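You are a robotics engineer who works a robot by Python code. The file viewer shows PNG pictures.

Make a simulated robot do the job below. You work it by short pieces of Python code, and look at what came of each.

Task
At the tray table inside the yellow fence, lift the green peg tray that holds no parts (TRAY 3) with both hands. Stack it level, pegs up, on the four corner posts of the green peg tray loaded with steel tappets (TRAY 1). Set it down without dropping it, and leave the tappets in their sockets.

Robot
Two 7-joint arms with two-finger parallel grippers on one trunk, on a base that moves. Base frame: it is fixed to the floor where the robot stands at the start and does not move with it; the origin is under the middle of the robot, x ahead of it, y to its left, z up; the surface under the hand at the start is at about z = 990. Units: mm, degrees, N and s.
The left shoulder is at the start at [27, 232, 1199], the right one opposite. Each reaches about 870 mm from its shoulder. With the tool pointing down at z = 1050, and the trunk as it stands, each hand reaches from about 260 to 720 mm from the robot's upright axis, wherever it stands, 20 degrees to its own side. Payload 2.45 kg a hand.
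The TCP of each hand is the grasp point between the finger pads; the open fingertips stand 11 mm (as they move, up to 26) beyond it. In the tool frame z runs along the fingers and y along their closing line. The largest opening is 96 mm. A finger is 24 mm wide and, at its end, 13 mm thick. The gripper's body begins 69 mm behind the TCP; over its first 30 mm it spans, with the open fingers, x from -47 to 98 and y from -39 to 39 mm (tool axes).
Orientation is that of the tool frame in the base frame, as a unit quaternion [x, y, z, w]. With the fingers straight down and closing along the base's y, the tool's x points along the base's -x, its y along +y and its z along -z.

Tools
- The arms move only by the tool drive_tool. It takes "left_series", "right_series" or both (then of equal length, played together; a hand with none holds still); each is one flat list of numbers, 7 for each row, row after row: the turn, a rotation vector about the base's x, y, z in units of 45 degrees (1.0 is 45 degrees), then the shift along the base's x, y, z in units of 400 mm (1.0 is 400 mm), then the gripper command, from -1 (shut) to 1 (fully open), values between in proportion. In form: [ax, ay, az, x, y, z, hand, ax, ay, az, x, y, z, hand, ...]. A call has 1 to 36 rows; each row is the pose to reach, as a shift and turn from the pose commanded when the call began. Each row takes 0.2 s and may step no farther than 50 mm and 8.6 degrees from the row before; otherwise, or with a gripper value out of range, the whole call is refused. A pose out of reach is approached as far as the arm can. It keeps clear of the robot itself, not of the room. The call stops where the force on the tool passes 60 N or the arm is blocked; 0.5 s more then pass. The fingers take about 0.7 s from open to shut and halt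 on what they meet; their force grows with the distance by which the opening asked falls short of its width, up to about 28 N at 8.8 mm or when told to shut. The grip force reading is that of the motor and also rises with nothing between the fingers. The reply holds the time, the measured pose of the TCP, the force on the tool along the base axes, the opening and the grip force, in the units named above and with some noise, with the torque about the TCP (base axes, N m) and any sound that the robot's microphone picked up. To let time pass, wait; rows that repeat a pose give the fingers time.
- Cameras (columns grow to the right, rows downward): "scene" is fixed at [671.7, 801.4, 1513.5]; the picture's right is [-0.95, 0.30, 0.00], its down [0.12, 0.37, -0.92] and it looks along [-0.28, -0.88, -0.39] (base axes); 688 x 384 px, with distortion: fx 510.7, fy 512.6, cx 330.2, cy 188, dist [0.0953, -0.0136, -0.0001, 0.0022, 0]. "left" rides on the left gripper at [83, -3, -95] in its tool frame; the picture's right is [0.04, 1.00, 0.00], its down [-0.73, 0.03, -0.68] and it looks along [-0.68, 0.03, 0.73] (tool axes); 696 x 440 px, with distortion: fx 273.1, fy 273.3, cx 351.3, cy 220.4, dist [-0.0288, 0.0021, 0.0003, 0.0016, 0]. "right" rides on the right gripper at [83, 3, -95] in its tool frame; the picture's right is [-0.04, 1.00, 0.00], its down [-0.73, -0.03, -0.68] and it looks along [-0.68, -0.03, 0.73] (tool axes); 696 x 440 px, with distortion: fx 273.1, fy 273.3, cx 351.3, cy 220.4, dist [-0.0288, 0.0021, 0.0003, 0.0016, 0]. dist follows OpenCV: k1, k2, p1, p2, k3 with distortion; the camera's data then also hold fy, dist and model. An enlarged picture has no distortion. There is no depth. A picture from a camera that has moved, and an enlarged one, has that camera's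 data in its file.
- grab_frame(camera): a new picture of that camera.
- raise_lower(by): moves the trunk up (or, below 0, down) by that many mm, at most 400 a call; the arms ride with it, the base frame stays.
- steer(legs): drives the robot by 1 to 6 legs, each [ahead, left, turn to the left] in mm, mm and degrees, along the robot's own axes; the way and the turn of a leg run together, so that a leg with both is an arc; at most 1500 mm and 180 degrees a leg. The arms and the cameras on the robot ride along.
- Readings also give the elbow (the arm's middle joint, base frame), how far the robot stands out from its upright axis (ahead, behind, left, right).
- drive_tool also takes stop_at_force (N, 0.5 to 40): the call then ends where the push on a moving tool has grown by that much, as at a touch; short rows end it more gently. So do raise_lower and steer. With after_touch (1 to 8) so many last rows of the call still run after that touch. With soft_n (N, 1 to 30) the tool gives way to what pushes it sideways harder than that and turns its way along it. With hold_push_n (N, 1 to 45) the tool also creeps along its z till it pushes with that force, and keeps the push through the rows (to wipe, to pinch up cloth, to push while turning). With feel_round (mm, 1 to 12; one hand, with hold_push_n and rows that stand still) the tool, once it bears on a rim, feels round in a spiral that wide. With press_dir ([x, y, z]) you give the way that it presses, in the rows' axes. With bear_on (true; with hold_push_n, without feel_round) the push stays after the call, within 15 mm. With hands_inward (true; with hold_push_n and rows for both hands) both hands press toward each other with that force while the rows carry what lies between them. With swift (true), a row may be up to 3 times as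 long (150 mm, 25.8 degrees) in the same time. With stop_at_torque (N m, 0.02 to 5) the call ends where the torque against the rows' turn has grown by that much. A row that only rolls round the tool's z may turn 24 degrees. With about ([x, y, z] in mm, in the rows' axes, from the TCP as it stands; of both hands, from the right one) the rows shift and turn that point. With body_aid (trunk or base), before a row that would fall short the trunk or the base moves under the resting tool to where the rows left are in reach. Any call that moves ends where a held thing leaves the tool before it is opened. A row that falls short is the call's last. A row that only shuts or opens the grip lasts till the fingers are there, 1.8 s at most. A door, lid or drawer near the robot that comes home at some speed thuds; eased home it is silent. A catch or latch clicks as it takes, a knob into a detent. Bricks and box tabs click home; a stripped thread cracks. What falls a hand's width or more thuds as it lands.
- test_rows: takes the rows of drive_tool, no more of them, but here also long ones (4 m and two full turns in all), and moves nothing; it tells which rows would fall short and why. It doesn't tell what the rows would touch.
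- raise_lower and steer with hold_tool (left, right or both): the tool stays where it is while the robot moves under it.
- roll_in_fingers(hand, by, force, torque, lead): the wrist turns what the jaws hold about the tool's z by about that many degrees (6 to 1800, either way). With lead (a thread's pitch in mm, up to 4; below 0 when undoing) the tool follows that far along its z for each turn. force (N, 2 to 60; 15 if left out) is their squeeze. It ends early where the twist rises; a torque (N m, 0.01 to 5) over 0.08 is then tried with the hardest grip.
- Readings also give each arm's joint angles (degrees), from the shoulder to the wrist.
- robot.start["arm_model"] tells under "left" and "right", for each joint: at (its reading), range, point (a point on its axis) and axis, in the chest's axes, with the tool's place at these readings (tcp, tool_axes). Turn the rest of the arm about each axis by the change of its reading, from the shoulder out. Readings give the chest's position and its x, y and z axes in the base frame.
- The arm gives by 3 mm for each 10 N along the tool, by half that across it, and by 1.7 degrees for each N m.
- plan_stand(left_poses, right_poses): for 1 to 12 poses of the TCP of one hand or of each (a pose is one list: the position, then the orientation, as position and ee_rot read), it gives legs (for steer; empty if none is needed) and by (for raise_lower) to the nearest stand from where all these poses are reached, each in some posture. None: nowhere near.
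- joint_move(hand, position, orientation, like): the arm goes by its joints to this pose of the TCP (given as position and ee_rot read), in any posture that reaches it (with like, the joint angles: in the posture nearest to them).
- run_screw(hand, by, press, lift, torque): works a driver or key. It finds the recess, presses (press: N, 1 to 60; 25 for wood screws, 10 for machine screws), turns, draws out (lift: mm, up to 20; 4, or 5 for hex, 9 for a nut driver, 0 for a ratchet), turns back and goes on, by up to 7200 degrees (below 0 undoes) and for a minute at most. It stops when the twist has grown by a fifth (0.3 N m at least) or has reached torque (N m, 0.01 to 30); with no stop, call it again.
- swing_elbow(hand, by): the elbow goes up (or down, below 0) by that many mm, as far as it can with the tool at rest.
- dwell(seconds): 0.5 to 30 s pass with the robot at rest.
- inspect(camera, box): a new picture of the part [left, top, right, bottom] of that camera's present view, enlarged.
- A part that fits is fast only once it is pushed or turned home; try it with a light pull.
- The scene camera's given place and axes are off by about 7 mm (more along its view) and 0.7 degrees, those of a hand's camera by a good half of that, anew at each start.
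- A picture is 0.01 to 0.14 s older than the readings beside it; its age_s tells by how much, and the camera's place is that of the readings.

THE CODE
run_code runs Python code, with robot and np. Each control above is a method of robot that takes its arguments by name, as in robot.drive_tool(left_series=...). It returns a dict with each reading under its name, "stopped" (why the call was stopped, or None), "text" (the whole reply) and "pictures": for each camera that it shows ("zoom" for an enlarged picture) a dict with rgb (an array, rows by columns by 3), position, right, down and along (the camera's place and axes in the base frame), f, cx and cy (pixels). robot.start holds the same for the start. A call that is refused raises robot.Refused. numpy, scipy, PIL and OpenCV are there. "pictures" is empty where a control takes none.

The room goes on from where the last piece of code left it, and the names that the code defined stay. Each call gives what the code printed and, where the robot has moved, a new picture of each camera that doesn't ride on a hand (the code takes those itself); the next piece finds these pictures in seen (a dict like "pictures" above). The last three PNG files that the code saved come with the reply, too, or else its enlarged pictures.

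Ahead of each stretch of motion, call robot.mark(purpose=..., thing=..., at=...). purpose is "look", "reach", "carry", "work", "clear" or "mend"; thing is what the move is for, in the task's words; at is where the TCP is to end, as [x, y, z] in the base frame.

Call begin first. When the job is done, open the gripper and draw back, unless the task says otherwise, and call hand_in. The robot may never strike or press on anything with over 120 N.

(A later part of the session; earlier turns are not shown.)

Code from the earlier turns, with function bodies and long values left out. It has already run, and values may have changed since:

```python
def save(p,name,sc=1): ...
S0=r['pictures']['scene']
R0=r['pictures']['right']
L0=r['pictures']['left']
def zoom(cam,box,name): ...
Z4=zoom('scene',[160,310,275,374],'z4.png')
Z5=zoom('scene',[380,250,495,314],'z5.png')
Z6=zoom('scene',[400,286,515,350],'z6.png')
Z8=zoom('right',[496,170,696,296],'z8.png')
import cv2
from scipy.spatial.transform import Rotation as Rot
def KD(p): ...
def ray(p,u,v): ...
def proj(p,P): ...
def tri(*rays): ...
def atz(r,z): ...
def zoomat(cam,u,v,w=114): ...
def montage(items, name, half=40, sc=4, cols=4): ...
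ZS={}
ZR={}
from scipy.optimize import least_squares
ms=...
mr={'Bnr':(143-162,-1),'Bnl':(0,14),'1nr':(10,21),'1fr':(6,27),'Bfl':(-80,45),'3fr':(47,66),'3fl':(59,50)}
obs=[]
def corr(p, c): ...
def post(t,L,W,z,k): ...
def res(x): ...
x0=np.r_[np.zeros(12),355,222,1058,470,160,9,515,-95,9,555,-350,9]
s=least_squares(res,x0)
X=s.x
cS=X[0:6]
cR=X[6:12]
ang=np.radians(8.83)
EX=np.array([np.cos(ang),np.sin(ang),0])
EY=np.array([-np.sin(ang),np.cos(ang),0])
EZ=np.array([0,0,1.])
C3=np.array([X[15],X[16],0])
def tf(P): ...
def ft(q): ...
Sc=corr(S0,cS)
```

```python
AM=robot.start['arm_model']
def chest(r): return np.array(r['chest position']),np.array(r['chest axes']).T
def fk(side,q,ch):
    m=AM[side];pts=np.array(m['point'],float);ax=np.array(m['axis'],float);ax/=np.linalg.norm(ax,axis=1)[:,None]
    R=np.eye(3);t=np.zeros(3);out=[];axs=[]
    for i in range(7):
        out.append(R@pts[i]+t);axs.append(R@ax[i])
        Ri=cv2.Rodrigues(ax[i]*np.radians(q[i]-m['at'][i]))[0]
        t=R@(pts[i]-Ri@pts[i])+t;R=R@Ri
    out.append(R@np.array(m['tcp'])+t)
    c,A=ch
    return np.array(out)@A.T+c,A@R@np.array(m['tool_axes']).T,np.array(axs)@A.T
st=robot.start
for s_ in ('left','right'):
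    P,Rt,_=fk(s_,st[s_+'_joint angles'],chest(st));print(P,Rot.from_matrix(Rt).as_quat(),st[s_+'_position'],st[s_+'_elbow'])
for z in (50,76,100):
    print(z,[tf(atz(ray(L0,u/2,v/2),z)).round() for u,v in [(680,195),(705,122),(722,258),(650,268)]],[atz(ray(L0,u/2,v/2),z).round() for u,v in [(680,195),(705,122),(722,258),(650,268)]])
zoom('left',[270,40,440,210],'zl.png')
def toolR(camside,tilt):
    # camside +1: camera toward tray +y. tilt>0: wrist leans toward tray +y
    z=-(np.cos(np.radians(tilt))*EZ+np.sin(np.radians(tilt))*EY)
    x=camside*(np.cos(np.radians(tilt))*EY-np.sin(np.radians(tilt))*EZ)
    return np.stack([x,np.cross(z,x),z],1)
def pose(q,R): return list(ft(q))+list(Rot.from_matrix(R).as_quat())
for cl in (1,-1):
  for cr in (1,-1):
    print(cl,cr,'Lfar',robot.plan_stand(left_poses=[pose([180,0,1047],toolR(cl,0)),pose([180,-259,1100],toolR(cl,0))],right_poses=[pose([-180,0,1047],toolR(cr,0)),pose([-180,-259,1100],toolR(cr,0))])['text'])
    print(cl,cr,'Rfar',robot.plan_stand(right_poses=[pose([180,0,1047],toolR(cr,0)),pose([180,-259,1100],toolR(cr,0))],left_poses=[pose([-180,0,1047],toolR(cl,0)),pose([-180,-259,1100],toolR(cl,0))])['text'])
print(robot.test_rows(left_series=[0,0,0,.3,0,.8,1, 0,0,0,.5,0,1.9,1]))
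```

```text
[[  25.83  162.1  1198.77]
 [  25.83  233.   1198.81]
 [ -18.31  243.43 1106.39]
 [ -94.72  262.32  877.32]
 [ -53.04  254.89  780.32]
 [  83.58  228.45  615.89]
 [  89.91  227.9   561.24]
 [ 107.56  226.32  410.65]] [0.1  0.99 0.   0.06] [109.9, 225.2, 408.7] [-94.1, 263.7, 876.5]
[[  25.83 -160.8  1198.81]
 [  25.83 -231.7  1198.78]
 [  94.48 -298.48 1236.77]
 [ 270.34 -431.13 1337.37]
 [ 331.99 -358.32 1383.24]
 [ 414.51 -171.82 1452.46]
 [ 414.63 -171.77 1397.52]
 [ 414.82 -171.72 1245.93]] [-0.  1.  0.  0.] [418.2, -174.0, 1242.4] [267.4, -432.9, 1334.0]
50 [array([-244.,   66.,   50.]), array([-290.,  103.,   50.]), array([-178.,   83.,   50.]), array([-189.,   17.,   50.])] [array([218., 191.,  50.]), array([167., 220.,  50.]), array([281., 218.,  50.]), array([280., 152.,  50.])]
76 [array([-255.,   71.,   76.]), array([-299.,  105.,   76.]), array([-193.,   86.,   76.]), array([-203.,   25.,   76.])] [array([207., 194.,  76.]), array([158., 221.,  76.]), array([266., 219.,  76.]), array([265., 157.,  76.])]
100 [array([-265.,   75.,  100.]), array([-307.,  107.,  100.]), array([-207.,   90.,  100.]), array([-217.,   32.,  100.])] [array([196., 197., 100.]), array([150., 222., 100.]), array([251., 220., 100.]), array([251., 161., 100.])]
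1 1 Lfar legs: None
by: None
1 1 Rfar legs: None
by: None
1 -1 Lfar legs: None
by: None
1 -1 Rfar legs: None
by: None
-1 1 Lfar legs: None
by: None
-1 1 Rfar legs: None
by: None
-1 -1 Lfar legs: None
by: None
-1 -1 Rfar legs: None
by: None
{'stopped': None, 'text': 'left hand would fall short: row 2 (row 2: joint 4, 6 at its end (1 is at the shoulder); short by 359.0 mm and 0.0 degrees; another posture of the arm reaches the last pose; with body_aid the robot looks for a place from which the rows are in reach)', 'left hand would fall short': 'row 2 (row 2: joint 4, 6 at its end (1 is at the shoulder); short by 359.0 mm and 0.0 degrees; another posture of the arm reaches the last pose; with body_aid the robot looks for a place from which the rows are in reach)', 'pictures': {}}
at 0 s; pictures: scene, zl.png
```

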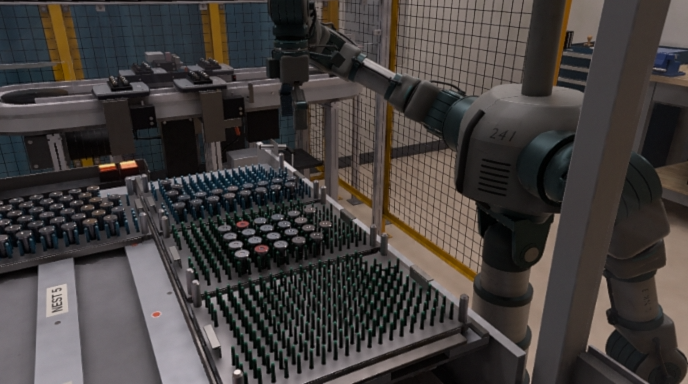

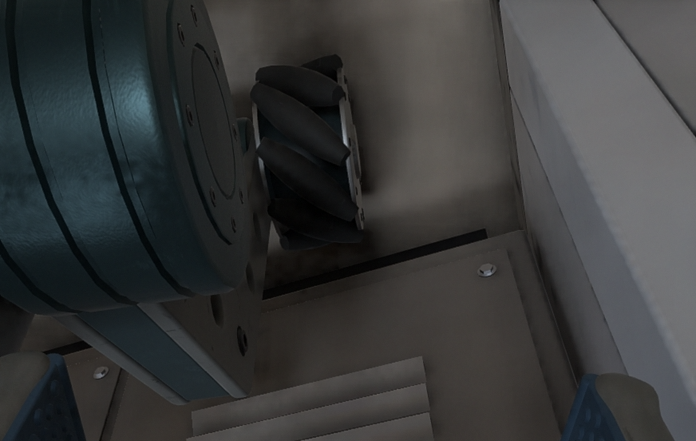

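```python
for u,v in [(680,365),(950,560),(765,470),(710,403)]:
    P=atz(ray(Sc,u/2,v/2),0);print('fence floor',P.round(),tf(P).round())
def segd(a,b,c,d):
    t=np.linspace(0,1,15)[:,None];P=a+(b-a)*t;v=d-c
    s=np.clip((P-c)@v/(v@v+1e-9),0,1)[:,None]
    return np.linalg.norm(P-c-s*v,axis=1).min()
def elbow(S,W,phi,sg):
    d=W-S;D=np.linalg.norm(d);u=d/D
    if D>655: return None
    a=(344.6**2-318.3**2+D*D)/(2*D);r=np.sqrt(344.6**2-a*a)
    o=np.cross([0,0,1],u);o/=np.linalg.norm(o);up=np.cross(u,o)
    return S+a*u+r*(np.cos(np.radians(phi))*o*sg+np.sin(np.radians(phi))*up)
def caps(S,T,tilt,cs,phi,sg):
    t=np.radians(tilt);b=np.array([0,np.sin(t),np.cos(t)]);x=cs*np.array([0,np.cos(t),-np.sin(t)])
    W=T+206*b;E=elbow(S,W,phi,sg)
    if E is None: return None
    return [(S,E,55),(E,W,45),(W,T+110*b,50),(T+100*b,T+100*b+83*x,25)],np.linalg.norm(W-S)
col=(np.array([-265,216,0.]),np.array([-265,216,2000.]))
for hd,rx in ((-8.8,-492),(-20,-513),(-30,-524)):
  for ys in (0,-50,-100):
    for dz in (0,100,180):
      for tr in (0,-20):
        h=np.radians(hd);f=np.array([np.cos(h),np.sin(h),0]);l=np.array([-np.sin(h),np.cos(h),0])
        c=np.array([rx,0,1199.+dz]);c[1]=ys-(24*f+232*l)[1]
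        SL=c+24*f+232*l;SR=c+24*f-232*l
        out=[]
        for y,z in ((0,1047),(0,1135),(-259,1135),(-259,1100)):
            o=[];cc=[]
            for ph in (0,45):
                A=caps(SL,np.array([180.,y,z]),0,1,ph,1);B=caps(SR,np.array([-180.,y,z]),tr,1,20,-1)
                if A is None or B is None: continue
                o.append(round(min(segd(a[0],a[1],b[0],b[1])-a[2]-b[2] for a in A[0] for b in B[0])))
                cc.append(round(min(segd(a[0],a[1],*col)-a[2]-28 for a in A[0])))
            out.append((o,min(cc),round(A[1]),round(B[1])) if o else None)
        if None not in out: print(hd,ys,dz,tr,round(c[1]),out[0],out[1],out[2][2:])
```

```text
fence floor [ -548. -2708.     0.] [-1446. -2681.     0.]
fence floor [ -779. -1187.     0.] [-1441. -1143.     0.]
fence floor [ -516. -1801.     0.] [-1276. -1790.     0.]
fence floor [ -532. -2332.     0.] [-1373. -2312.     0.]
-8.8 -50 100 0 -276 ([-35, -7], 85, 617, 605) ([-41, -48], 85, 616, 604) (649, 411)
-8.8 -50 100 -20 -276 ([29, 38], 85, 617, 548) ([-16, 10], 85, 616, 546) (649, 371)
-8.8 -50 180 0 -276 ([-13, 30], 96, 628, 616) ([-37, -11], 85, 616, 604) (649, 411)
-8.8 -50 180 -20 -276 ([45, 68], 96, 628, 562) ([28, 35], 85, 616, 547) (649, 373)
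-8.8 -100 0 -20 -326 ([-26, -23], 115, 623, 587) ([-65, -52], 132, 637, 600) (649, 417)
-8.8 -100 100 0 -326 ([-62, -15], 114, 623, 647) ([-72, -63], 114, 622, 647) (634, 443)
-8.8 -100 100 -20 -326 ([-1, 16], 114, 623, 589) ([-19, -19], 114, 622, 586) (634, 398)
-8.8 -100 180 -20 -326 ([19, 48], 127, 634, 602) ([-2, 13], 114, 622, 588) (634, 400)
-20 0 100 0 -210 ([0, 15], 49, 593, 587) ([-5, -19], 49, 593, 586) (647, 430)
-20 0 100 -20 -210 ([49, 68], 49, 593, 538) ([2, 44], 49, 593, 535) (647, 405)
-20 0 180 0 -210 ([20, 53], 56, 604, 598) ([-1, 12], 49, 592, 586) (646, 430)
-20 0 180 -20 -210 ([82, 99], 56, 604, 552) ([45, 65], 49, 592, 537) (646, 407)
-20 -50 0 0 -260 ([-33, -44], 75, 596, 625) ([-57, -63], 86, 610, 639) (643, 473)
-20 -50 0 -20 -260 ([-20, 13], 75, 596, 571) ([-55, -13], 86, 610, 584) (643, 440)
-20 -50 100 0 -260 ([-27, 2], 75, 595, 625) ([-33, -39], 75, 595, 624) (628, 453)
-20 -50 100 -20 -260 ([36, 45], 75, 595, 573) ([-13, 16], 75, 595, 571) (628, 421)
-20 -50 180 0 -260 ([-2, 43], 83, 606, 636) ([-28, -2], 74, 594, 624) (628, 453)
-20 -50 180 -20 -260 ([56, 79], 83, 606, 586) ([33, 42], 74, 594, 572) (628, 423)
-20 -100 0 -20 -310 ([-28, -15], 100, 602, 609) ([-75, -39], 113, 616, 621) (628, 460)
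-20 -100 100 -20 -310 ([7, 25], 100, 601, 610) ([-20, -11], 99, 601, 608) (614, 442)
-20 -100 180 -20 -310 ([31, 63], 110, 613, 623) ([6, 21], 99, 601, 609) (613, 444)
-30 0 0 0 -189 ([-4, -19], 45, 570, 598) ([-54, -27], 52, 585, 612) (640, 483)
-30 0 0 -20 -189 ([-1, 42], 45, 570, 552) ([-20, -8], 52, 585, 565) (640, 464)
-30 0 100 0 -189 ([3, 18], 45, 569, 597) ([-2, -16], 45, 569, 597) (625, 464)
-30 0 100 -20 -189 ([52, 69], 45, 569, 553) ([4, 45], 45, 569, 551) (625, 446)
-30 0 180 0 -189 ([27, 60], 50, 581, 608) ([2, 14], 44, 568, 597) (625, 463)
-30 0 180 -20 -189 ([87, 104], 50, 581, 567) ([48, 66], 44, 568, 553) (625, 448)
-30 -50 0 0 -239 ([-30, -40], 68, 572, 632) ([-62, -56], 77, 587, 646) (621, 500)
-30 -50 0 -20 -239 ([-18, 14], 68, 572, 583) ([-46, -10], 77, 587, 596) (621, 474)
-30 -50 100 0 -239 ([-23, 6], 68, 571, 632) ([-29, -36], 68, 571, 632) (606, 482)
-30 -50 100 -20 -239 ([37, 46], 68, 571, 585) ([-12, 17], 68, 571, 582) (606, 457)
-30 -50 180 0 -239 ([5, 48], 75, 583, 643) ([-25, 2], 68, 571, 631) (606, 481)
-30 -50 180 -20 -239 ([62, 85], 75, 583, 598) ([35, 43], 68, 571, 584) (606, 459)
-30 -100 0 -20 -289 ([-28, -12], 90, 578, 617) ([-67, -33], 101, 593, 629) (606, 489)
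-30 -100 100 -20 -289 ([10, 28], 90, 578, 618) ([-20, -9], 90, 577, 616) (591, 473)
-30 -100 180 -20 -289 ([37, 70], 98, 590, 631) ([8, 24], 90, 577, 618) (590, 475)
at 0 s; pictures: none, as the robot has not moved
```

```python
from scipy.interpolate import CubicSpline,PchipInterpolator
from scipy.spatial.transform import Slerp
def ikstep(side,q,ch,P,R,n=30):
    q=np.array(q,float);rg=np.array(AM[side]['range'])
    for _ in range(n):
        pts,Rt,ax=fk(side,q,ch)
        e=np.r_[(P-pts[7])/300,Rot.from_matrix(R@Rt.T).as_rotvec()]
        if np.linalg.norm(e)<1e-3: break
        J=np.r_[np.cross(ax,pts[7]-pts[:7]).T/300,ax.T]
        m=np.minimum(q-rg[:,0],rg[:,1]-q);w=np.clip(m/25,.02,1)
        dq=w*(J.T@np.linalg.solve((J*w)@J.T+1e-4*np.eye(6),e))
        q=np.clip(q+np.clip(np.degrees(dq),-8,8),rg[:,0],rg[:,1])
    return q,np.linalg.norm(e)
def rows_from(P0,R0_,Ps,Rs,gs):
    out=[]
    for P,R,g in zip(Ps,Rs,gs):
        out+=list(np.degrees(Rot.from_matrix(R@R0_.T).as_rotvec())/45)+list((np.array(P)-P0)/400)+[float(g)]
    return [float(v) for v in out]
def spline(way,n,ease=True):
    way=np.array(way,float);d=np.r_[0,np.cumsum(np.linalg.norm(np.diff(way,axis=0),axis=1))]
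    cs=CubicSpline(d,way,bc_type='natural') if len(way)>2 else (lambda s:way[0]+np.outer(s/d[-1],way[1]-way[0]))
    ss=np.linspace(0,d[-1],400);pp=cs(ss);al=np.r_[0,np.cumsum(np.linalg.norm(np.diff(pp,axis=0),axis=1))]
    u=prof(n)
    return cs(np.interp(u*al[-1],al,ss)),u
def prof(n):
    k=max(1,min(4,n//3));v=np.minimum(np.minimum(np.arange(1,n+1),np.arange(n,0,-1))/(k+.5),1);return np.cumsum(v)/v.sum()
def slerp(Ra,Rb,u): return Slerp([0,1],Rot.from_matrix([Ra,Rb]))(np.clip(u,0,1)).as_matrix()
def G(w): return w/48-1
def cur(r,s): return np.array(r[s+'_position'],float),Rot.from_quat(r[s+'_ee_rot']).as_matrix()
def sim(hd,rx,ry,tilt,verbose=True):
    Rz=Rot.from_euler('z',hd+8.83,degrees=True).as_matrix();c=ft([rx,ry,0])
    to=lambda q:Rz.T@(ft(q)-c)+np.array([2,-2,0]); back=lambda P:tf(Rz@(P-np.array([2,-2,0]))+c)
    Rt=Rz.T@toolR(1,tilt);ser={}
    for s_,way in (('left',[[-520,30,780],[-400,10,1100],[-180,-15,1150]]),('right',[[30,-30,1215],[180,-15,1150]])):
        P0,R0_=cur(st,s_)
        Ps,u=spline([P0]+[to(w) for w in way],28);Rs=list(slerp(R0_,Rt,u));Ps=list(Ps)
        Ps+= [to([way[-1][0],-3,1047]),to([way[-1][0],-3,1135])];Rs+=[Rt,Rt]
        ser[s_+'_series']=rows_from(P0,R0_,Ps,Rs,[1]*len(Ps))
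        q=st[s_+'_joint angles']
        for i,(P,R) in enumerate(zip(Ps,Rs)):
            q,e=ikstep(s_,q,chest(st),P,R);pts=[back(p) for p in fk(s_,q,chest(st))[0]]
            if (verbose and i%4==3) or i>=28: print(s_,i,q.round(),round(e,3),'elbow',pts[3].round(),'tcp',pts[7].round(),'col',round(segd(pts[3],pts[5],*col)-28-45))
    print(robot.test_rows(**ser)['text'])
sim(52,-535,-225,-10)
sim(52,-535,-205,0,False)
for a in [(288,150),(303,149),(324,163),(295,168)]:
    P,e=tri(ray(Sc,*a),ray(corr(R0,cR),55,238));print(tf(P).round(),e)
```

```text
left 3 [-29.   9. -15.  89.  -2. -52.  -5.] 0.0 elbow [-834. -149.  891.] tcp [-614.   10.  490.] col 352
left 7 [-28.  15. -23. 119.  -3. -83. -17.] 0.0 elbow [-852. -126.  894.] tcp [-559.   24.  639.] col 294
left 11 [ -21.    1.  -24.  140.  -13. -115.  -50.] 0.001 elbow [-766. -148.  871.] tcp [-517.   30.  793.] col 255
left 15 [  -8.  -23.  -29.  144.  -69. -115. -121.] 0.589 elbow [-607. -175.  889.] tcp [-505.  108.  938.] col 220
left 19 [  34.  -23.  -34.  121. -123. -115. -172.] 1.416 elbow [-473.   -7.  951.] tcp [-493.  145. 1193.] col 138
left 23 [  54.  -23.  -20.   98. -113. -115. -172.] 1.69 elbow [-429.   59. 1032.] tcp [-430.  230. 1266.] col 36
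left 27 [  62.  -23.  -13.   88. -100. -115. -172.] 1.788 elbow [-418.   78. 1070.] tcp [-397.  290. 1273.] col -9
left 28 [  45.  -23.  -33.   90.  -24. -115. -116.] 0.753 elbow [-447.   27.  989.] tcp [-168.  166. 1030.] col 95
left 29 [  97.  -12.  -71.   80.   83. -115.  -52.] 0.0 elbow [-426.  136. 1237.] tcp [-180.   -3. 1135.] col 85
right 3 [ 120.   44.  -86.   99.  -64.  108. -107.] 0.001 elbow [ -25. -295. 1329.] tcp [-113.  -10. 1239.] col 203
right 7 [120.  48. -89.  94. -66. 108. -94.] 0.0 elbow [ -17. -320. 1319.] tcp [ -58.  -20. 1233.] col 253
right 11 [120.  52. -92.  88. -69. 107. -80.] 0.0 elbow [ -13. -336. 1309.] tcp [  -4.  -28. 1224.] col 304
right 15 [118.  53. -93.  80. -72. 104. -67.] 0.0 elbow [ -10. -340. 1300.] tcp [  50.  -30. 1208.] col 351
right 19 [116.  52. -95.  72. -75. 101. -53.] 0.0 elbow [  -8. -333. 1291.] tcp [ 102.  -27. 1188.] col 391
right 23 [113.  49. -97.  61. -77.  97. -39.] 0.0 elbow [  -7. -313. 1283.] tcp [ 152.  -20. 1164.] col 427
right 27 [111.  47. -98.  53. -78.  94. -31.] 0.0 elbow [  -8. -297. 1279.] tcp [ 180.  -15. 1150.] col 443
right 28 [101.  49. -98.  58. -79.  84. -29.] 0.0 elbow [   0. -301. 1235.] tcp [ 180.   -3. 1047.] col 438
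right 29 [109.  46. -97.  52. -78.  93. -31.] 0.001 elbow [  -8. -287. 1272.] tcp [ 180.   -3. 1135.] col 435
left hand would fall short: row 13, 14, 15, 16, 17, 18, 19, 20, 21 (row 13: joint 4, 6 at its end (1 is at the shoulder); short by 11.0 mm and 1.0 degrees; the last pose is in reach with the trunk moved by -150.0 mm; with body_aid the robot looks for a place from which the rows are in reach)
left 28 [  78.  -12.  -67.   84.   73. -114.  -52.] 0.0 elbow [-429.  154. 1134.] tcp [-180.   -3. 1047.] col 67
left 29 [  92.  -13.  -65.   80.   85. -115.  -51.] 0.0 elbow [-423.  155. 1210.] tcp [-180.   -3. 1135.] col 64
right 28 [ 102.   46. -101.   54.  -82.   92.  -30.] 0.0 elbow [  -3. -263. 1240.] tcp [ 180.   -3. 1047.] col 417
right 29 [ 110.   42. -100.   47.  -82.  101.  -33.] 0.0 elbow [ -14. -247. 1279.] tcp [ 180.   -3. 1135.] col 412
left hand would fall short: row 13, 14, 15, 16, 17, 18, 19, 20, 21, 22 (row 13: joint 4, 6 at its end (1 is at the shoulder); short by 30.0 mm and 4.0 degrees; the last pose is in reach with the trunk moved by -150.0 mm; with body_aid the robot looks for a place from which the rows are in reach)
[-116. -485. 1178.] [57.64822848183259, 57.648228481832696]
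[-134. -440. 1197.] [63.13458259972338, 63.13458259972332]
[-153. -382. 1203.] [85.9293483935396, 85.92934839353984]
[-120. -467. 1162.] [80.04634238453154, 80.04634238453184]
at 0 s; pictures: scene
```

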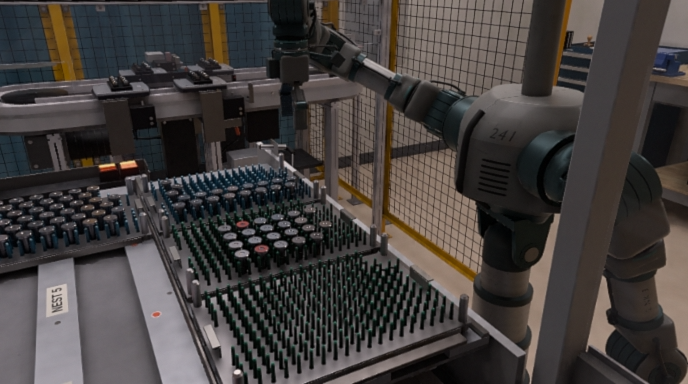

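```python
hd,rx,ry=52,-535,-212
Rz=Rot.from_euler('z',hd+8.83,degrees=True).as_matrix();c=ft([rx,ry,0])
to=lambda q:Rz.T@(ft(q)-c)+np.array([2,-2,0]); back=lambda P:tf(Rz@(P-np.array([2,-2,0]))+c)
Rt=Rz.T@toolR(1,0);ch=chest(st)
q0=np.array(st['left_joint angles'])
for seed in ([100,-8,-80,80,85,-107,-52],[110,-8,-95,80,90,-95,-52]):
    qT,e=ikstep('left',seed,ch,to([-180,0,1140]),Rt);print(qT.round(),e,back(fk('left',qT,ch)[0][3]).round())
qT,e=ikstep('left',[104,-8,-85,80,85,-103,-52],ch,to([-180,0,1140]),Rt)
def showq(Q):
    Ps=[];Rs=[]
    for i,q in enumerate(Q):
        p,R,_=fk('left',q,ch);Ps.append(p[7]);Rs.append(R)
        if i%2: print(i,q.round(),'E',back(p[3]).round(),'W',back(p[5]).round(),'T',back(p[7]).round(),'rob',p[7].round(),'z',R[:,2].round(2))
    P0,R0_=cur(st,'left')
    print(robot.test_rows(left_series=rows_from(P0,R0_,Ps,Rs,[1]*len(Ps)))['text'])
showq([q0+(qT-q0)*u for u in np.linspace(0,1,25)[1:]])
qM,e=ikstep('left',[70,30,-70,120,60,-110,-30],ch,to([-400,70,1110]),Rot.from_euler('z',35,degrees=True).as_matrix()@Rt);print(qM,e)
cs=CubicSpline([0,.7,1],[q0,qM,qT],bc_type='natural')
showq(cs(np.linspace(0,1,25)[1:]))
```

```text
[  99.   -9.  -72.   79.   94. -108.  -52.] 0.0003442600174527125 [-437.  161. 1249.]
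[108.  -7. -83.  79. 105. -98. -54.] 6.327228361636543e-05 [-449.  161. 1295.]
1 [-13.   5. -16.  67.   8. -40.  -4.] E [-759.  -85.  860.] W [-573.   50.  640.] T [-527.   61.  439.] rob [223. 160. 439.] z [ 0.18 -0.14 -0.97]
3 [ -3.   3. -21.  69.  16. -45.  -8.] E [-713.  -43.  854.] W [-485.   98.  683.] T [-411.  100.  490.] rob [324.  93. 490.] z [ 0.23 -0.27 -0.93]
5 [  8.   2. -26.  70.  24. -51. -13.] E [-668.   -0.  860.] W [-406.  137.  742.] T [-309.  126.  559.] rob [407.  28. 559.] z [ 0.25 -0.4  -0.88]
7 [ 18.   1. -32.  71.  32. -57. -17.] E [-624.   40.  876.] W [-337.  163.  813.] T [-225.  136.  642.] rob [468. -32. 642.] z [ 0.23 -0.51 -0.83]
9 [ 28.  -0. -37.  72.  40. -63. -22.] E [-583.   78.  903.] W [-281.  177.  891.] T [-161.  133.  729.] rob [504. -85. 729.] z [ 0.19 -0.59 -0.79]
11 [ 39.  -1. -43.  73.  48. -69. -26.] E [-545.  110.  938.] W [-236.  178.  973.] T [-117.  117.  815.] rob [ 519. -128.  815.] z [ 0.12 -0.63 -0.76]
13 [ 49.  -2. -48.  74.  56. -75. -30.] E [-513.  137.  982.] W [-204.  167. 1054.] T [-95.  94. 895.] rob [ 514. -161.  895.] z [ 0.05 -0.63 -0.77]
15 [ 60.  -4. -53.  75.  65. -81. -35.] E [-485.  158. 1032.] W [-183.  145. 1131.] T [-90.  67. 964.] rob [ 496. -181.  964.] z [-0.02 -0.59 -0.81]
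17 [ 70.  -5. -59.  76.  73. -87. -39.] E [-464.  171. 1087.] W [-172.  115. 1200.] T [ -99.   41. 1021.] rob [ 470. -189. 1021.] z [-0.07 -0.5  -0.87]
19 [ 80.  -6. -64.  77.  81. -93. -44.] E [-450.  176. 1145.] W [-169.   79. 1259.] T [-120.   20. 1067.] rob [ 441. -186. 1067.] z [-0.08 -0.36 -0.93]
21 [ 91.  -7. -70.  78.  89. -99. -48.] E [-442.  173. 1204.] W [-172.   40. 1308.] T [-148.    7. 1106.] rob [ 413. -173. 1106.] z [-0.05 -0.19 -0.98]
23 [ 101.   -8.  -75.   79.   97. -105.  -52.] E [-440.  162. 1262.] W [-180.    0. 1347.] T [-180.   -0. 1140.] rob [ 388. -151. 1140.] z [ 0.  0. -1.]
left hand would fall short: row 20, 21, 22, 23, 24 (row 20: the arm would meet the other arm; short by 24.0 mm and 7.0 degrees; the last pose is in reach with the trunk moved by -150.0 mm; with body_aid the robot looks for a place from which the rows are in reach)
[  85.37   23.92  -60.28  127.29  102.23 -115.     -2.48] 0.000807712753050537
1 [ -8.  12. -17.  81.  17. -48.   5.] E [-771.  -32.  861.] W [-546.  140.  716.] T [-475.  167.  524.] rob [337. 184. 524.] z [ 0.32 -0.19 -0.93]
3 [  8.  17. -23.  95.  33. -61.   9.] E [-739.   57.  873.] W [-464.  216.  861.] T [-346.  227.  691.] rob [464. 119. 691.] z [ 0.39 -0.42 -0.82]
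5 [ 23.  22. -30. 107.  49. -74.  12.] E [-711.  135.  907.] W [-423.  231. 1005.] T [-287.  208.  851.] rob [485.  61. 851.] z [ 0.32 -0.59 -0.74]
7 [ 37.  26. -36. 118.  63. -86.  14.] E [-688.  196.  957.] W [-415.  206. 1120.] T [-292.  154.  963.] rob [440.  31. 963.] z [ 0.17 -0.63 -0.76]
9 [ 51.  29. -42. 126.  76. -96.  14.] E [-670.  239. 1013.] W [-424.  167. 1200.] T [-331.  106. 1025.] rob [ 378.   33. 1025.] z [ 0.04 -0.53 -0.85]
11 [  63.   30.  -48.  131.   87. -105.   12.] E [-654.  266. 1068.] W [-433.  128. 1251.] T [-376.   82. 1058.] rob [ 331.   53. 1058.] z [-0.01 -0.36 -0.93]
13 [  74.   29.  -53.  133.   95. -111.    8.] E [-635.  279. 1118.] W [-432.   98. 1284.] T [-405.   75. 1080.] rob [ 308.   72. 1080.] z [-0.01 -0.17 -0.98]
15 [  82.   26.  -58.  130.  101. -114.    1.] E [-610.  280. 1162.] W [-414.   77. 1308.] T [-408.   72. 1102.] rob [ 304.   73. 1102.] z [-0.   -0.04 -1.  ]
17 [  89.   20.  -63.  122.  103. -115.   -9.] E [-574.  270. 1197.] W [-373.   61. 1328.] T [-379.   64. 1122.] rob [ 316.   45. 1122.] z [-0.01  0.03 -1.  ]
19 [  94.   12.  -67.  110.  103. -113.  -22.] E [-530.  247. 1225.] W [-313.   45. 1343.] T [-323.   47. 1136.] rob [ 336.   -9. 1136.] z [-0.02  0.04 -1.  ]
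21 [  98.    2.  -71.   95.  100. -109.  -37.] E [-483.  210. 1246.] W [-245.   26. 1349.] T [-253.   24. 1142.] rob [ 362.  -79. 1142.] z [-0.03  0.02 -1.  ]
23 [ 101.   -8.  -75.   79.   97. -105.  -52.] E [-440.  162. 1262.] W [-180.    0. 1347.] T [-180.   -0. 1140.] rob [ 388. -151. 1140.] z [ 0.  0. -1.]
left hand would fall short: row 23, 24 (row 23: the arm would meet the other arm; short by 21.0 mm and 3.0 degrees; the last pose is in reach with the trunk moved by -150.0 mm; with body_aid the robot looks for a place from which the rows are in reach)
at 0 s; pictures: scene
```

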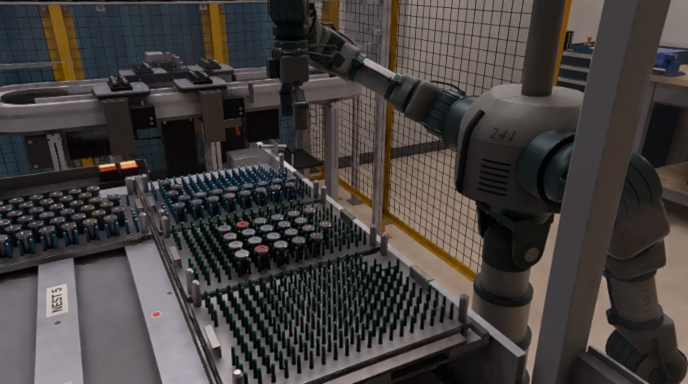

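```python
def obsd(p):
    # distance of a tray-frame point to table block, side panel and column
    d1=np.hypot(max(-235-p[0],0),max(p[2]-1000,0))
    d1b=np.hypot(max(-190-p[0],0),max(p[2]-1062,0))+40
    d2=np.linalg.norm([max(-315-p[0],0),max(196-p[1],0),max(p[2]-1040,0)])
    d3=np.hypot(p[0]+265,p[1]-216)-28
    return min(d1,d1b,d2,d3)
HP=np.array([[0,0,15],[0,60,0],[0,-60,0],[98,0,-85],[0,0,-150]])
rg=np.array(AM['left']['range']);ts=np.linspace(0,1,31)
def mkQ(x): return CubicSpline(np.linspace(0,1,6),np.r_[[q0],x.reshape(4,7),[qT]],bc_type='natural')(ts)
def cost(x):
    Q=mkQ(x);r=[];Ps=[];Rs=[]
    for q in Q:
        p,R,_=fk('left',q,ch);Ps.append(p[7]);Rs.append(R)
        r+=[max(0,95-obsd(back(p[7]+R@h)))*1.0 for h in HP]
        r+=list(np.maximum(0,8-np.minimum(q-rg[:,0],rg[:,1]-q))*3)
    r+=list(np.diff(Q,axis=0).ravel()*1.0)+list(np.diff(Ps,axis=0).ravel()*.25)+list(np.diff(Rs,axis=0).ravel()*60)
    return np.array(r)
x=np.array([[-20,25,-20,100,0,-50,0],[10,45,-30,130,50,-80,0],[55,45,-45,136,85,-103,10],[90,25,-65,122,103,-108,-9]],float).ravel()
s=least_squares(cost,x,max_nfev=25);QL=mkQ(s.x);print(s.cost)
showq(QL[1:])
print([round(min(obsd(back(fk('left',q,ch)[0][7]+fk('left',q,ch)[1]@h)) for h in HP)) for q in QL])
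```

```text
2891.891518777552
1 [-21.  11. -19.  75.   6. -44.  -2.] E [-815.  -93.  875.] W [-628.   29.  648.] T [-607.   36.  443.] rob [154. 208. 443.] z [ 0.09 -0.06 -0.99]
3 [-17.  17. -27.  83.  12. -54.  -5.] E [-823.  -59.  875.] W [-591.   51.  686.] T [-568.   44.  481.] rob [184. 182. 481.] z [ 0.04 -0.11 -0.99]
5 [-11.  22. -34.  91.  19. -64.  -7.] E [-824.  -19.  877.] W [-555.   68.  730.] T [-532.   47.  526.] rob [208. 155. 526.] z [-0.01 -0.15 -0.99]
7 [ -4.  26. -41.  99.  26. -72.  -8.] E [-817.   26.  881.] W [-521.   85.  781.] T [-497.   52.  579.] rob [233. 131. 579.] z [-0.06 -0.19 -0.98]
9 [  5.  30. -48. 106.  34. -80. -10.] E [-802.   73.  891.] W [-489.  101.  838.] T [-467.   59.  637.] rob [257. 111. 637.] z [-0.09 -0.21 -0.97]
11 [ 15.  32. -53. 113.  43. -87. -10.] E [-780.  119.  907.] W [-462.  111.  900.] T [-444.   63.  700.] rob [275.  96. 700.] z [-0.13 -0.21 -0.97]
13 [ 25.  33. -57. 118.  52. -94. -11.] E [-754.  161.  929.] W [-441.  116.  963.] T [-427.   63.  764.] rob [285.  82. 764.] z [-0.16 -0.21 -0.96]
15 [ 36.  33. -61. 123.  62. -99. -11.] E [-721.  197.  958.] W [-423.  113. 1029.] T [-415.   59.  829.] rob [289.  70. 829.] z [-0.18 -0.19 -0.96]
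17 [  48.   31.  -63.  127.   72. -103.  -11.] E [-682.  228.  994.] W [-408.  103. 1097.] T [-404.   51.  896.] rob [290.  57. 896.] z [-0.19 -0.17 -0.97]
19 [  60.   27.  -64.  129.   82. -106.  -11.] E [-638.  250. 1041.] W [-397.   84. 1166.] T [-393.   39.  964.] rob [287.  41. 964.] z [-0.16 -0.15 -0.98]
21 [  71.   21.  -65.  129.   91. -107.  -12.] E [-591.  260. 1095.] W [-383.   59. 1228.] T [-380.   23. 1024.] rob [ 282.   21. 1024.] z [-0.13 -0.12 -0.98]
23 [  81.   15.  -66.  123.   97. -107.  -16.] E [-548.  254. 1149.] W [-356.   34. 1277.] T [-355.    7. 1072.] rob [ 285.   -9. 1072.] z [-0.1  -0.08 -0.99]
25 [  89.    8.  -68.  112.  100. -107.  -25.] E [-507.  233. 1195.] W [-306.   15. 1311.] T [-308.   -4. 1105.] rob [ 306.  -53. 1105.] z [-0.08 -0.05 -1.  ]
27 [  96.   -0.  -71.   97.   99. -106.  -38.] E [-471.  202. 1232.] W [-243.    5. 1332.] T [-245.   -7. 1126.] rob [ 342. -105. 1126.] z [-0.05 -0.03 -1.  ]
29 [ 101.   -8.  -75.   79.   97. -105.  -52.] E [-440.  162. 1262.] W [-180.    0. 1347.] T [-180.   -0. 1140.] rob [ 388. -151. 1140.] z [ 0.  0. -1.]
left hand would fall short: row 29, 30 (row 29: the arm would meet the other arm; short by 20.0 mm and 2.0 degrees; the last pose is in reach with the trunk moved by -150.0 mm; with body_aid the robot looks for a place from which the rows are in reach)
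[375, 352, 331, 311, 292, 270, 248, 226, 204, 184, 166, 150, 136, 126, 118, 114, 111, 111, 113, 118, 110, 101, 94, 92, 94, 97, 103, 94, 94, 100, 103]
at 0 s; pictures: scene
```

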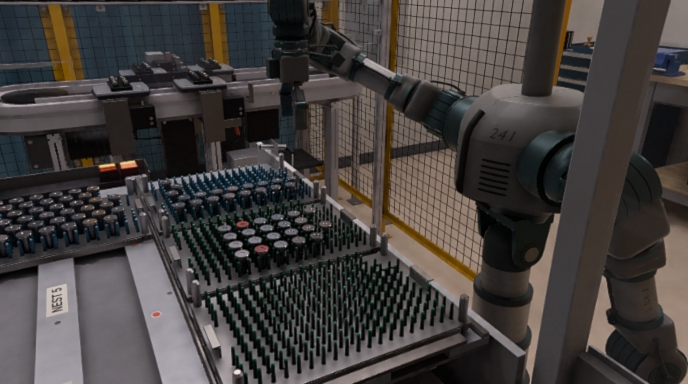

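```python
def leg_to(r,x,y,h):
    x0,y0,h0=r['robot x, y, heading'];dh=h-h0;a=np.radians(h0+dh/2)
    d=np.array([x-x0,y-y0])/np.sinc(dh/360)
    return [float(np.cos(a)*d[0]+np.sin(a)*d[1]),float(-np.sin(a)*d[0]+np.cos(a)*d[1]),float(dh)]
lg=leg_to(st,c[0],c[1],hd+8.83);print(lg)
robot.mark(purpose='reach',thing='empty green peg tray (TRAY 3)',at=[float(v) for v in ft([180,0,1047])])
r=robot.steer(legs=[lg]);print(r['text']);print(tf(list(r['robot x, y, heading'][:2])+[0]))
R1=robot.grab_frame(camera='right')['pictures']['right'];save(R1,'r1.png',2)
L1=robot.grab_frame(camera='left')['pictures']['left'];save(L1,'l1.png')
```

```text
[-92.71099591805762, -98.6295572288808, 60.93]
time_s: 3.0
left_position: [-176.0, 74.6, 409.4]
left_ee_rot: [-0.425, 0.904, 0.031, 0.049]
left_contact_force: [-0.1, 0.2, -0.2]
left_wrist_torque: [-0.03, -0.02, 0.01]
left_gripper_width: 96.0
left_grasp_force: 0.0
left_joint angles: [-23.7, 5.8, -10.3, 66.4, -0.1, -33.6, 0.3]
left_elbow: [-302.0, -86.9, 877.1]
right_position: [321.2, 159.6, 1242.8]
right_ee_rot: [-0.515, 0.857, -0.001, 0.0]
right_contact_force: [0.2, 0.2, -0.6]
right_wrist_torque: [0.01, 0.01, -0.04]
right_gripper_width: 96.1
right_grasp_force: 0.0
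right_joint angles: [120.7, 40.4, -84.4, 100.7, -62.6, 108.8, -113.9]
right_elbow: [481.8, -91.9, 1338.5]
trunk travel left (down, up): [-366.0, 201.0]
robot x, y, heading: [-27.3, -126.7, 61.7]
stands out: [468.0, 309.0, 319.0, 502.0]
chest position: [-22.2, -119.8, 1197.5]
chest axes: [[0.4701, 0.8819, -0.0341], [-0.8824, 0.4704, 0.0009], [0.0168, 0.0297, 0.9994]]
[-535.52 -210.37    0.  ]
at 3 s; pictures: scene, r1.png, l1.png
```

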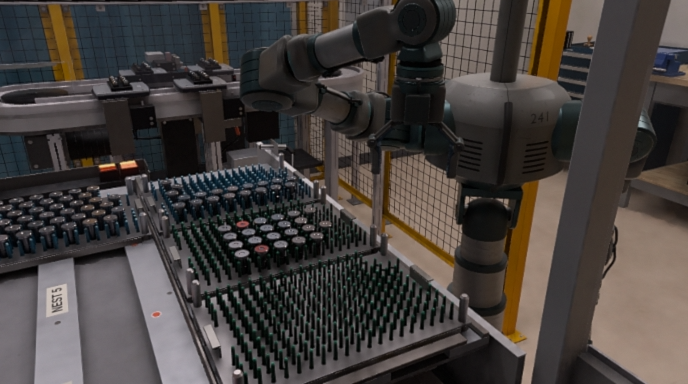

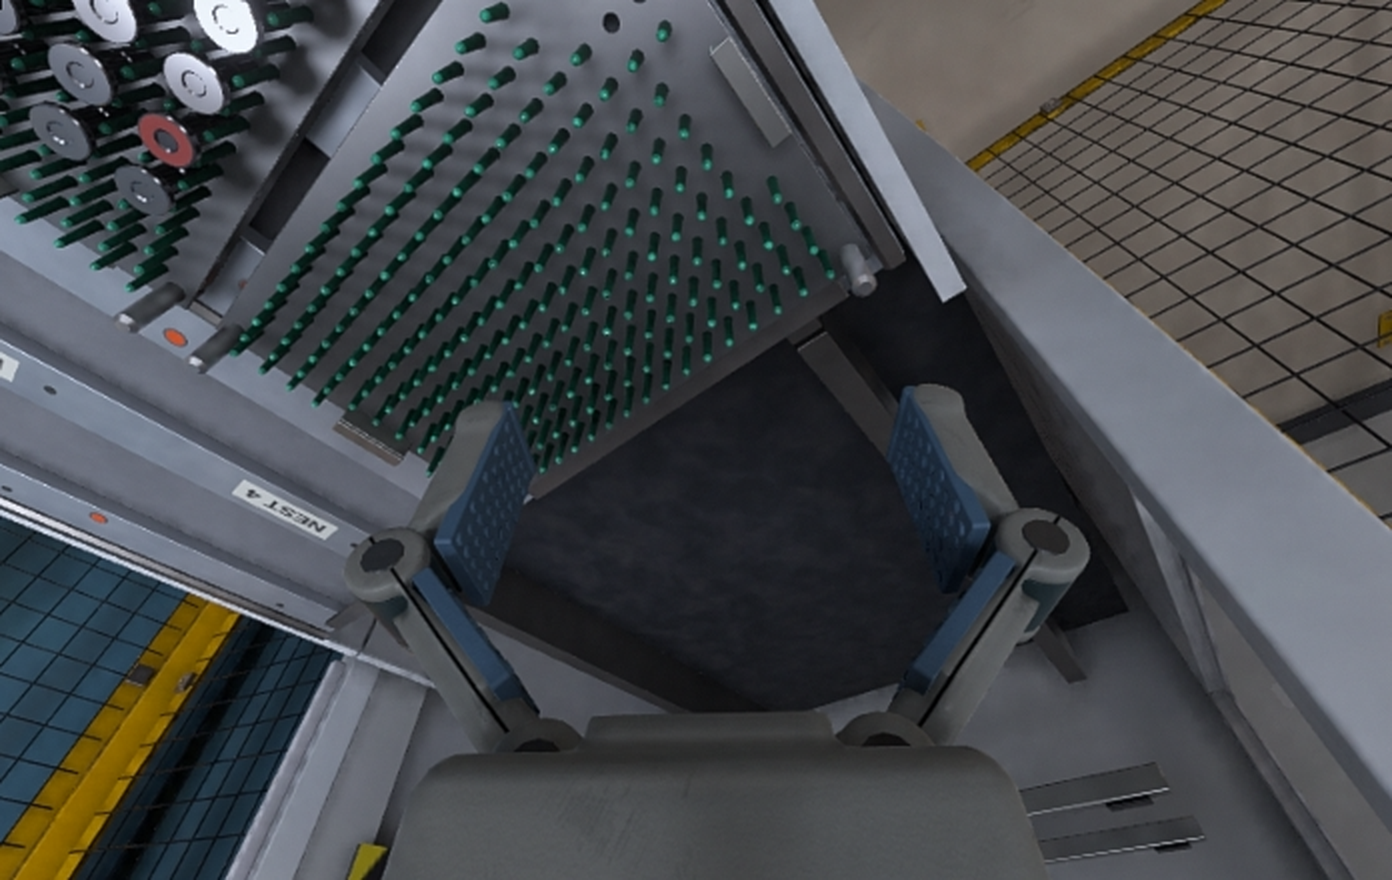

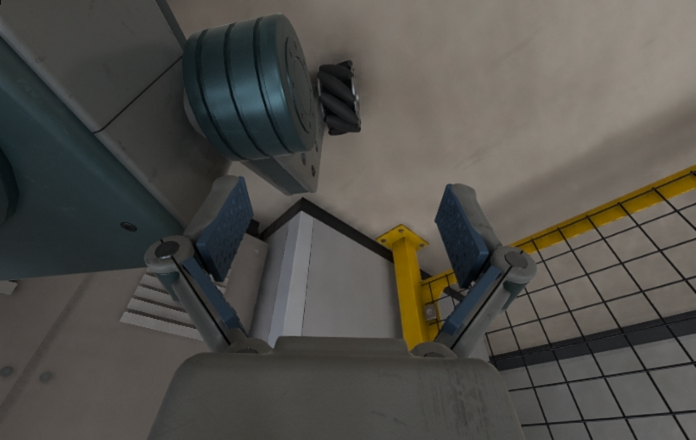

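```python
for uv,z in [((403,238),0),((303,198),0),((696,175),0),((696,175),150),((430,292),150),((430,292),100),((696,175),100),((250,233),0)]:
    print(uv,z,tf(atz(ray(L1,*uv),z)).round())
TT={'3':X[15:18],'1':X[18:21],'B':X[21:24]}
def PP(k,X=X): return post({'3':X[15:18],'1':X[18:21],'B':X[21:24]}[k[0]],*X[12:15],k[1:])
pts={k:PP(k) for k in ('3nl','3fr','1fl')}
pts.update({'hn_ir':ft([-174.2,-26,1038.3]),'hn_il':ft([-174.2,26,1038.3]),'hn_or':ft([-185.5,-26,1038.3]),'hn_ol':ft([-185.5,26,1038.3])})
def look(cam,pic,cc,pts,name,half=40,sc=4,cols=4):
    Z={};its=[]
    for k,P in pts.items():
        u,v=proj(corr(pic,cc),P)[0]
        if not(0<u<pic['rgb'].shape[1] and 0<v<pic['rgb'].shape[0]): continue
        z=zoomat(cam,u,v,116);uv=proj(corr(z,cc),P)[0];Z[k]=[z,uv];its.append((k,z,uv))
    montage(its,name,half,sc,cols);return Z
ZR1=look('right',R1,cR,pts,'m3.png')
save(ZR1['hn_il'][0],'h.png')
```

```text
(403, 238) 0 [-353.  519.    0.]
(303, 198) 0 [-284.  200.    0.]
(696, 175) 0 [-1004.   845.     0.]
(696, 175) 150 [-917.  573.  150.]
(430, 292) 150 [-358.  603.  150.]
(430, 292) 100 [-306.  698.  100.]
(696, 175) 100 [-946.  664.  100.]
(250, 233) 0 [-61. 172.   0.]
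at 3 s; pictures: m3.png, h.png
```

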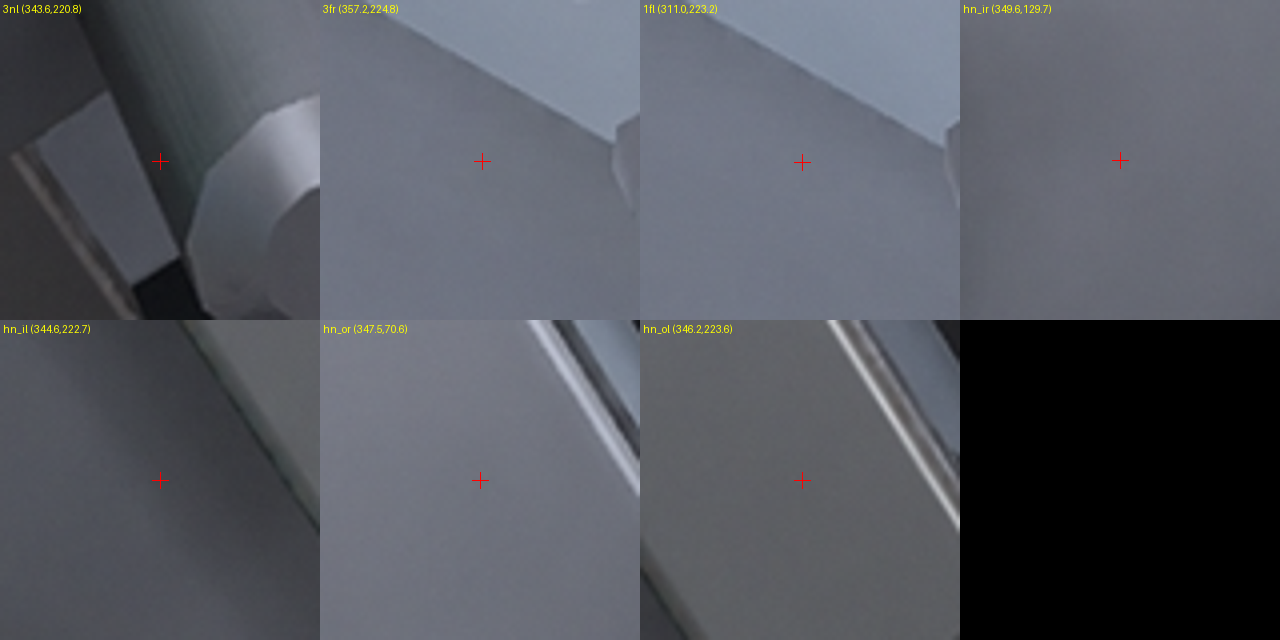

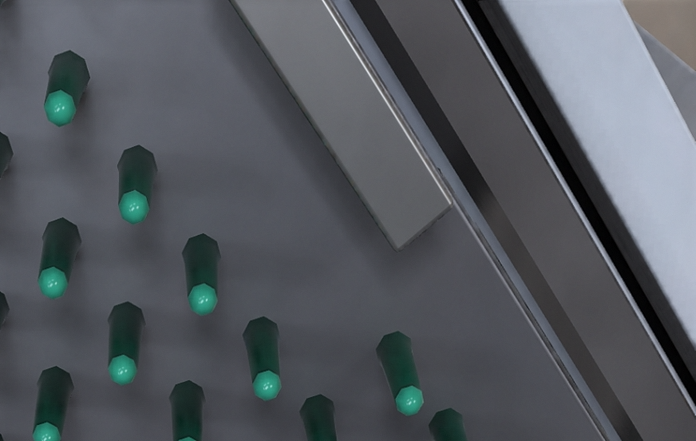

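```python
its=[(k,z,uv+np.array([55,15])) for k,(z,uv) in ZR1.items()]
montage(its,'m3.png')
print({k:v for k,v in R1.items() if k!='rgb'})
```

```text
{'position': array([ 280.1,   86.9, 1338.2]), 'right': array([-0.86,  0.5 ,  0.  ]), 'down': array([0.37, 0.64, 0.68]), 'along': array([ 0.34,  0.58, -0.74]), 'f': 273.1, 'cx': 351.3, 'cy': 220.4, 'fy': 273.3, 'dist': array([-0.03,  0.  ,  0.  ,  0.  ,  0.  ]), 'model': 'radial', 'age_s': 0.084}
at 3 s; pictures: m3.png
```

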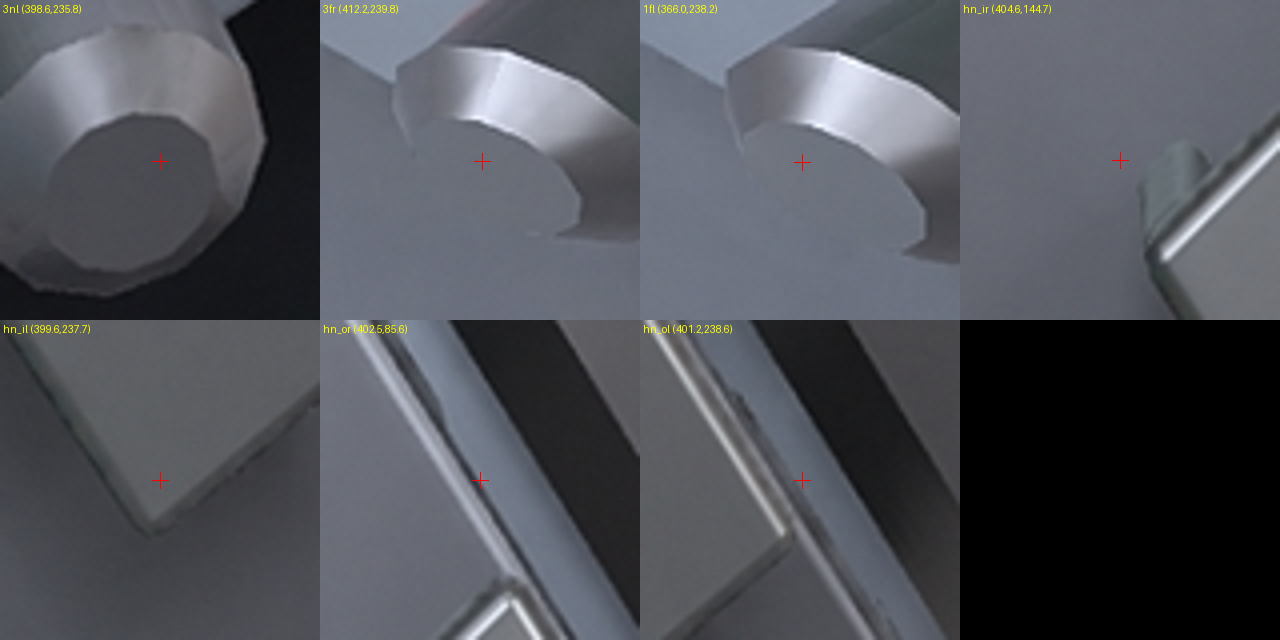

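```python
OB=[(c_,'S' if c_=='S' else 'R0',k,p,uv,1.0) for c_,k,p,uv in obs]
m={'3nl':(-29,30),'3fr':(13,17),'1fl':(30,25),'hn_ir':(35,98),'hn_il':(-8,48),'hn_or':(32,106),'hn_ol':(-12,56)}
for k,d in m.items(): OB.append(('R','R1',k,ZR1[k][0],ZR1[k][1]+np.array([55,15])+np.array(d)/4,1.0 if k[0]!='h' else 1.5))
for k,uv in zip(('hf_or','hf_ir','hf_il','hf_ol'),[(257,99),(302,87),(362,213),(312,226)]): OB.append(('S','S',k,Z4,np.array(uv,float),2))
for k,uv in zip(('hn_ir','hn_or','hn_ol','hn_il'),[(182,97),(215,88),(324,175),(291,185)]): OB.append(('S','S',k,Z5,np.array(uv,float),2))
def unpack(x,views):
    d={'S':x[0:6],'R':x[6:12],'L':x[12:18],'dim':x[18:21],'3':x[21:24],'1':x[24:27],'B':x[27:30],'h':x[30:34]}
    for i,v in enumerate(views): d['v'+v]=x[34+6*i:40+6*i]
    return d
def point(d,k):
    if k[0]!='h': return post(d[k[0]],*d['dim'],k[1:])
    xi,xo,hy,hz=d['h']
    return post(d['3'],2*(xi if k[3]=='i' else xo),2*hy,hz,k[1]+k[4])
def wcorr(p,v):
    q=dict(p);R=Rot.from_rotvec(np.radians(v[3:])).as_matrix()
    q['position']=p['position']+v[:3]
    for a in ('right','down','along'): q[a]=R@p[a]
    return q
def bundle(odo,verbose=True):
    views=sorted({o[1] for o in OB}-{'S'})
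    def res(x):
        d=unpack(x,views);r=[]
        for c_,v,k,p,uv,sg in OB:
            q=corr(p,d[c_])
            if v!='S': q=wcorr(q,d['v'+v])
            r+=list((proj(q,point(d,k))[0]-uv)/sg)
        r+=list(d['S']/np.array([6,6,9,.6,.6,.6]))
        for c_ in 'RL': r+=list(d[c_]/np.array([3,3,4,.35,.35,.35]))
        for v in views: r+=list(d['v'+v]/(np.array([odo,odo,.5,.1,.1,.1+odo*.1]) if v=='R0' else np.array([.5,.5,.5,.1,.1,.1])))
        return np.array(r)
    x0=np.r_[X[:12],np.zeros(6),X[12:24],174.2,185.5,26,1038,np.zeros(6*len(views))]
    s=least_squares(res,x0);d=unpack(s.x,views);sd=unpack(np.sqrt(np.diag(np.linalg.inv(s.jac.T@s.jac))),views)
    print('odo',odo,'chi2',2*s.cost,'max res',np.abs(s.fun[:2*len(OB)]).max())
    if verbose:
        for k in d: print(' ',k,d[k],'+-',sd[k])
    return d
D=bundle(.5);D2=bundle(6)
```

```text
odo 0.5 chi2 13.539478953925915 max res 0.7210171134502161
  S [ 6.25  6.18 -7.77  0.23  0.45  0.32] +- [4.13 3.48 7.18 0.04 0.2  0.09]
  R [-2.65 -2.41 -6.58  0.17  0.05  0.13] +- [1.23 2.34 2.65 0.12 0.16 0.17]
  L [ 0.  0.  0. -0. -0. -0.] +- [3.   3.   4.   0.35 0.35 0.35]
  dim [ 355.4   222.98 1059.82] +- [2.47 1.55 3.75]
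  3 [464.91 165.94   8.75] +- [2.63 2.42 0.22]
  1 [505.   -93.76   8.77] +- [2.84 1.69 0.22]
  B [ 544.91 -352.43    8.76] +- [3.38 2.5  0.22]
  h [ 176.66  187.94   25.9  1035.94] +- [1.24 1.31 0.21 3.86]
  vR0 [-0.06  0.07  0.03  0.   -0.    0.06] +- [0.5  0.5  0.42 0.08 0.09 0.09]
  vR1 [ 0.09 -0.12  0.   -0.01  0.02 -0.03] +- [0.49 0.5  0.42 0.09 0.08 0.08]
odo 6 chi2 11.435218961451744 max res 0.7291182257705486
  S [ 6.83  6.47 -3.61  0.23  0.5   0.34] +- [4.16 3.49 7.98 0.04 0.23 0.1 ]
  R [-1.96 -0.57 -4.15  0.16  0.    0.18] +- [2.49 2.68 3.17 0.12 0.18 0.19]
  L [ 0. -0. -0.  0. -0.  0.] +- [3.   3.   4.   0.35 0.35 0.35]
  dim [ 352.44  221.12 1061.67] +- [3.36 2.12 4.03]
  3 [464.35 168.14   8.7 ] +- [3.03 2.93 0.25]
  1 [503.87 -89.44   8.72] +- [3.51 3.52 0.25]
  B [ 543.22 -345.99    8.71] +- [4.28 5.3  0.26]
  h [ 175.19  186.37   25.69 1037.99] +- [1.68 1.78 0.27 4.19]
  vR0 [-2.88  4.64  0.02 -0.    0.    0.07] +- [3.1  3.93 0.42 0.08 0.09 0.11]
  vR1 [ 0.06 -0.07  0.01 -0.    0.02 -0.01] +- [0.5  0.5  0.42 0.09 0.08 0.1 ]
at 3 s; pictures: none, as the robot has not moved
```

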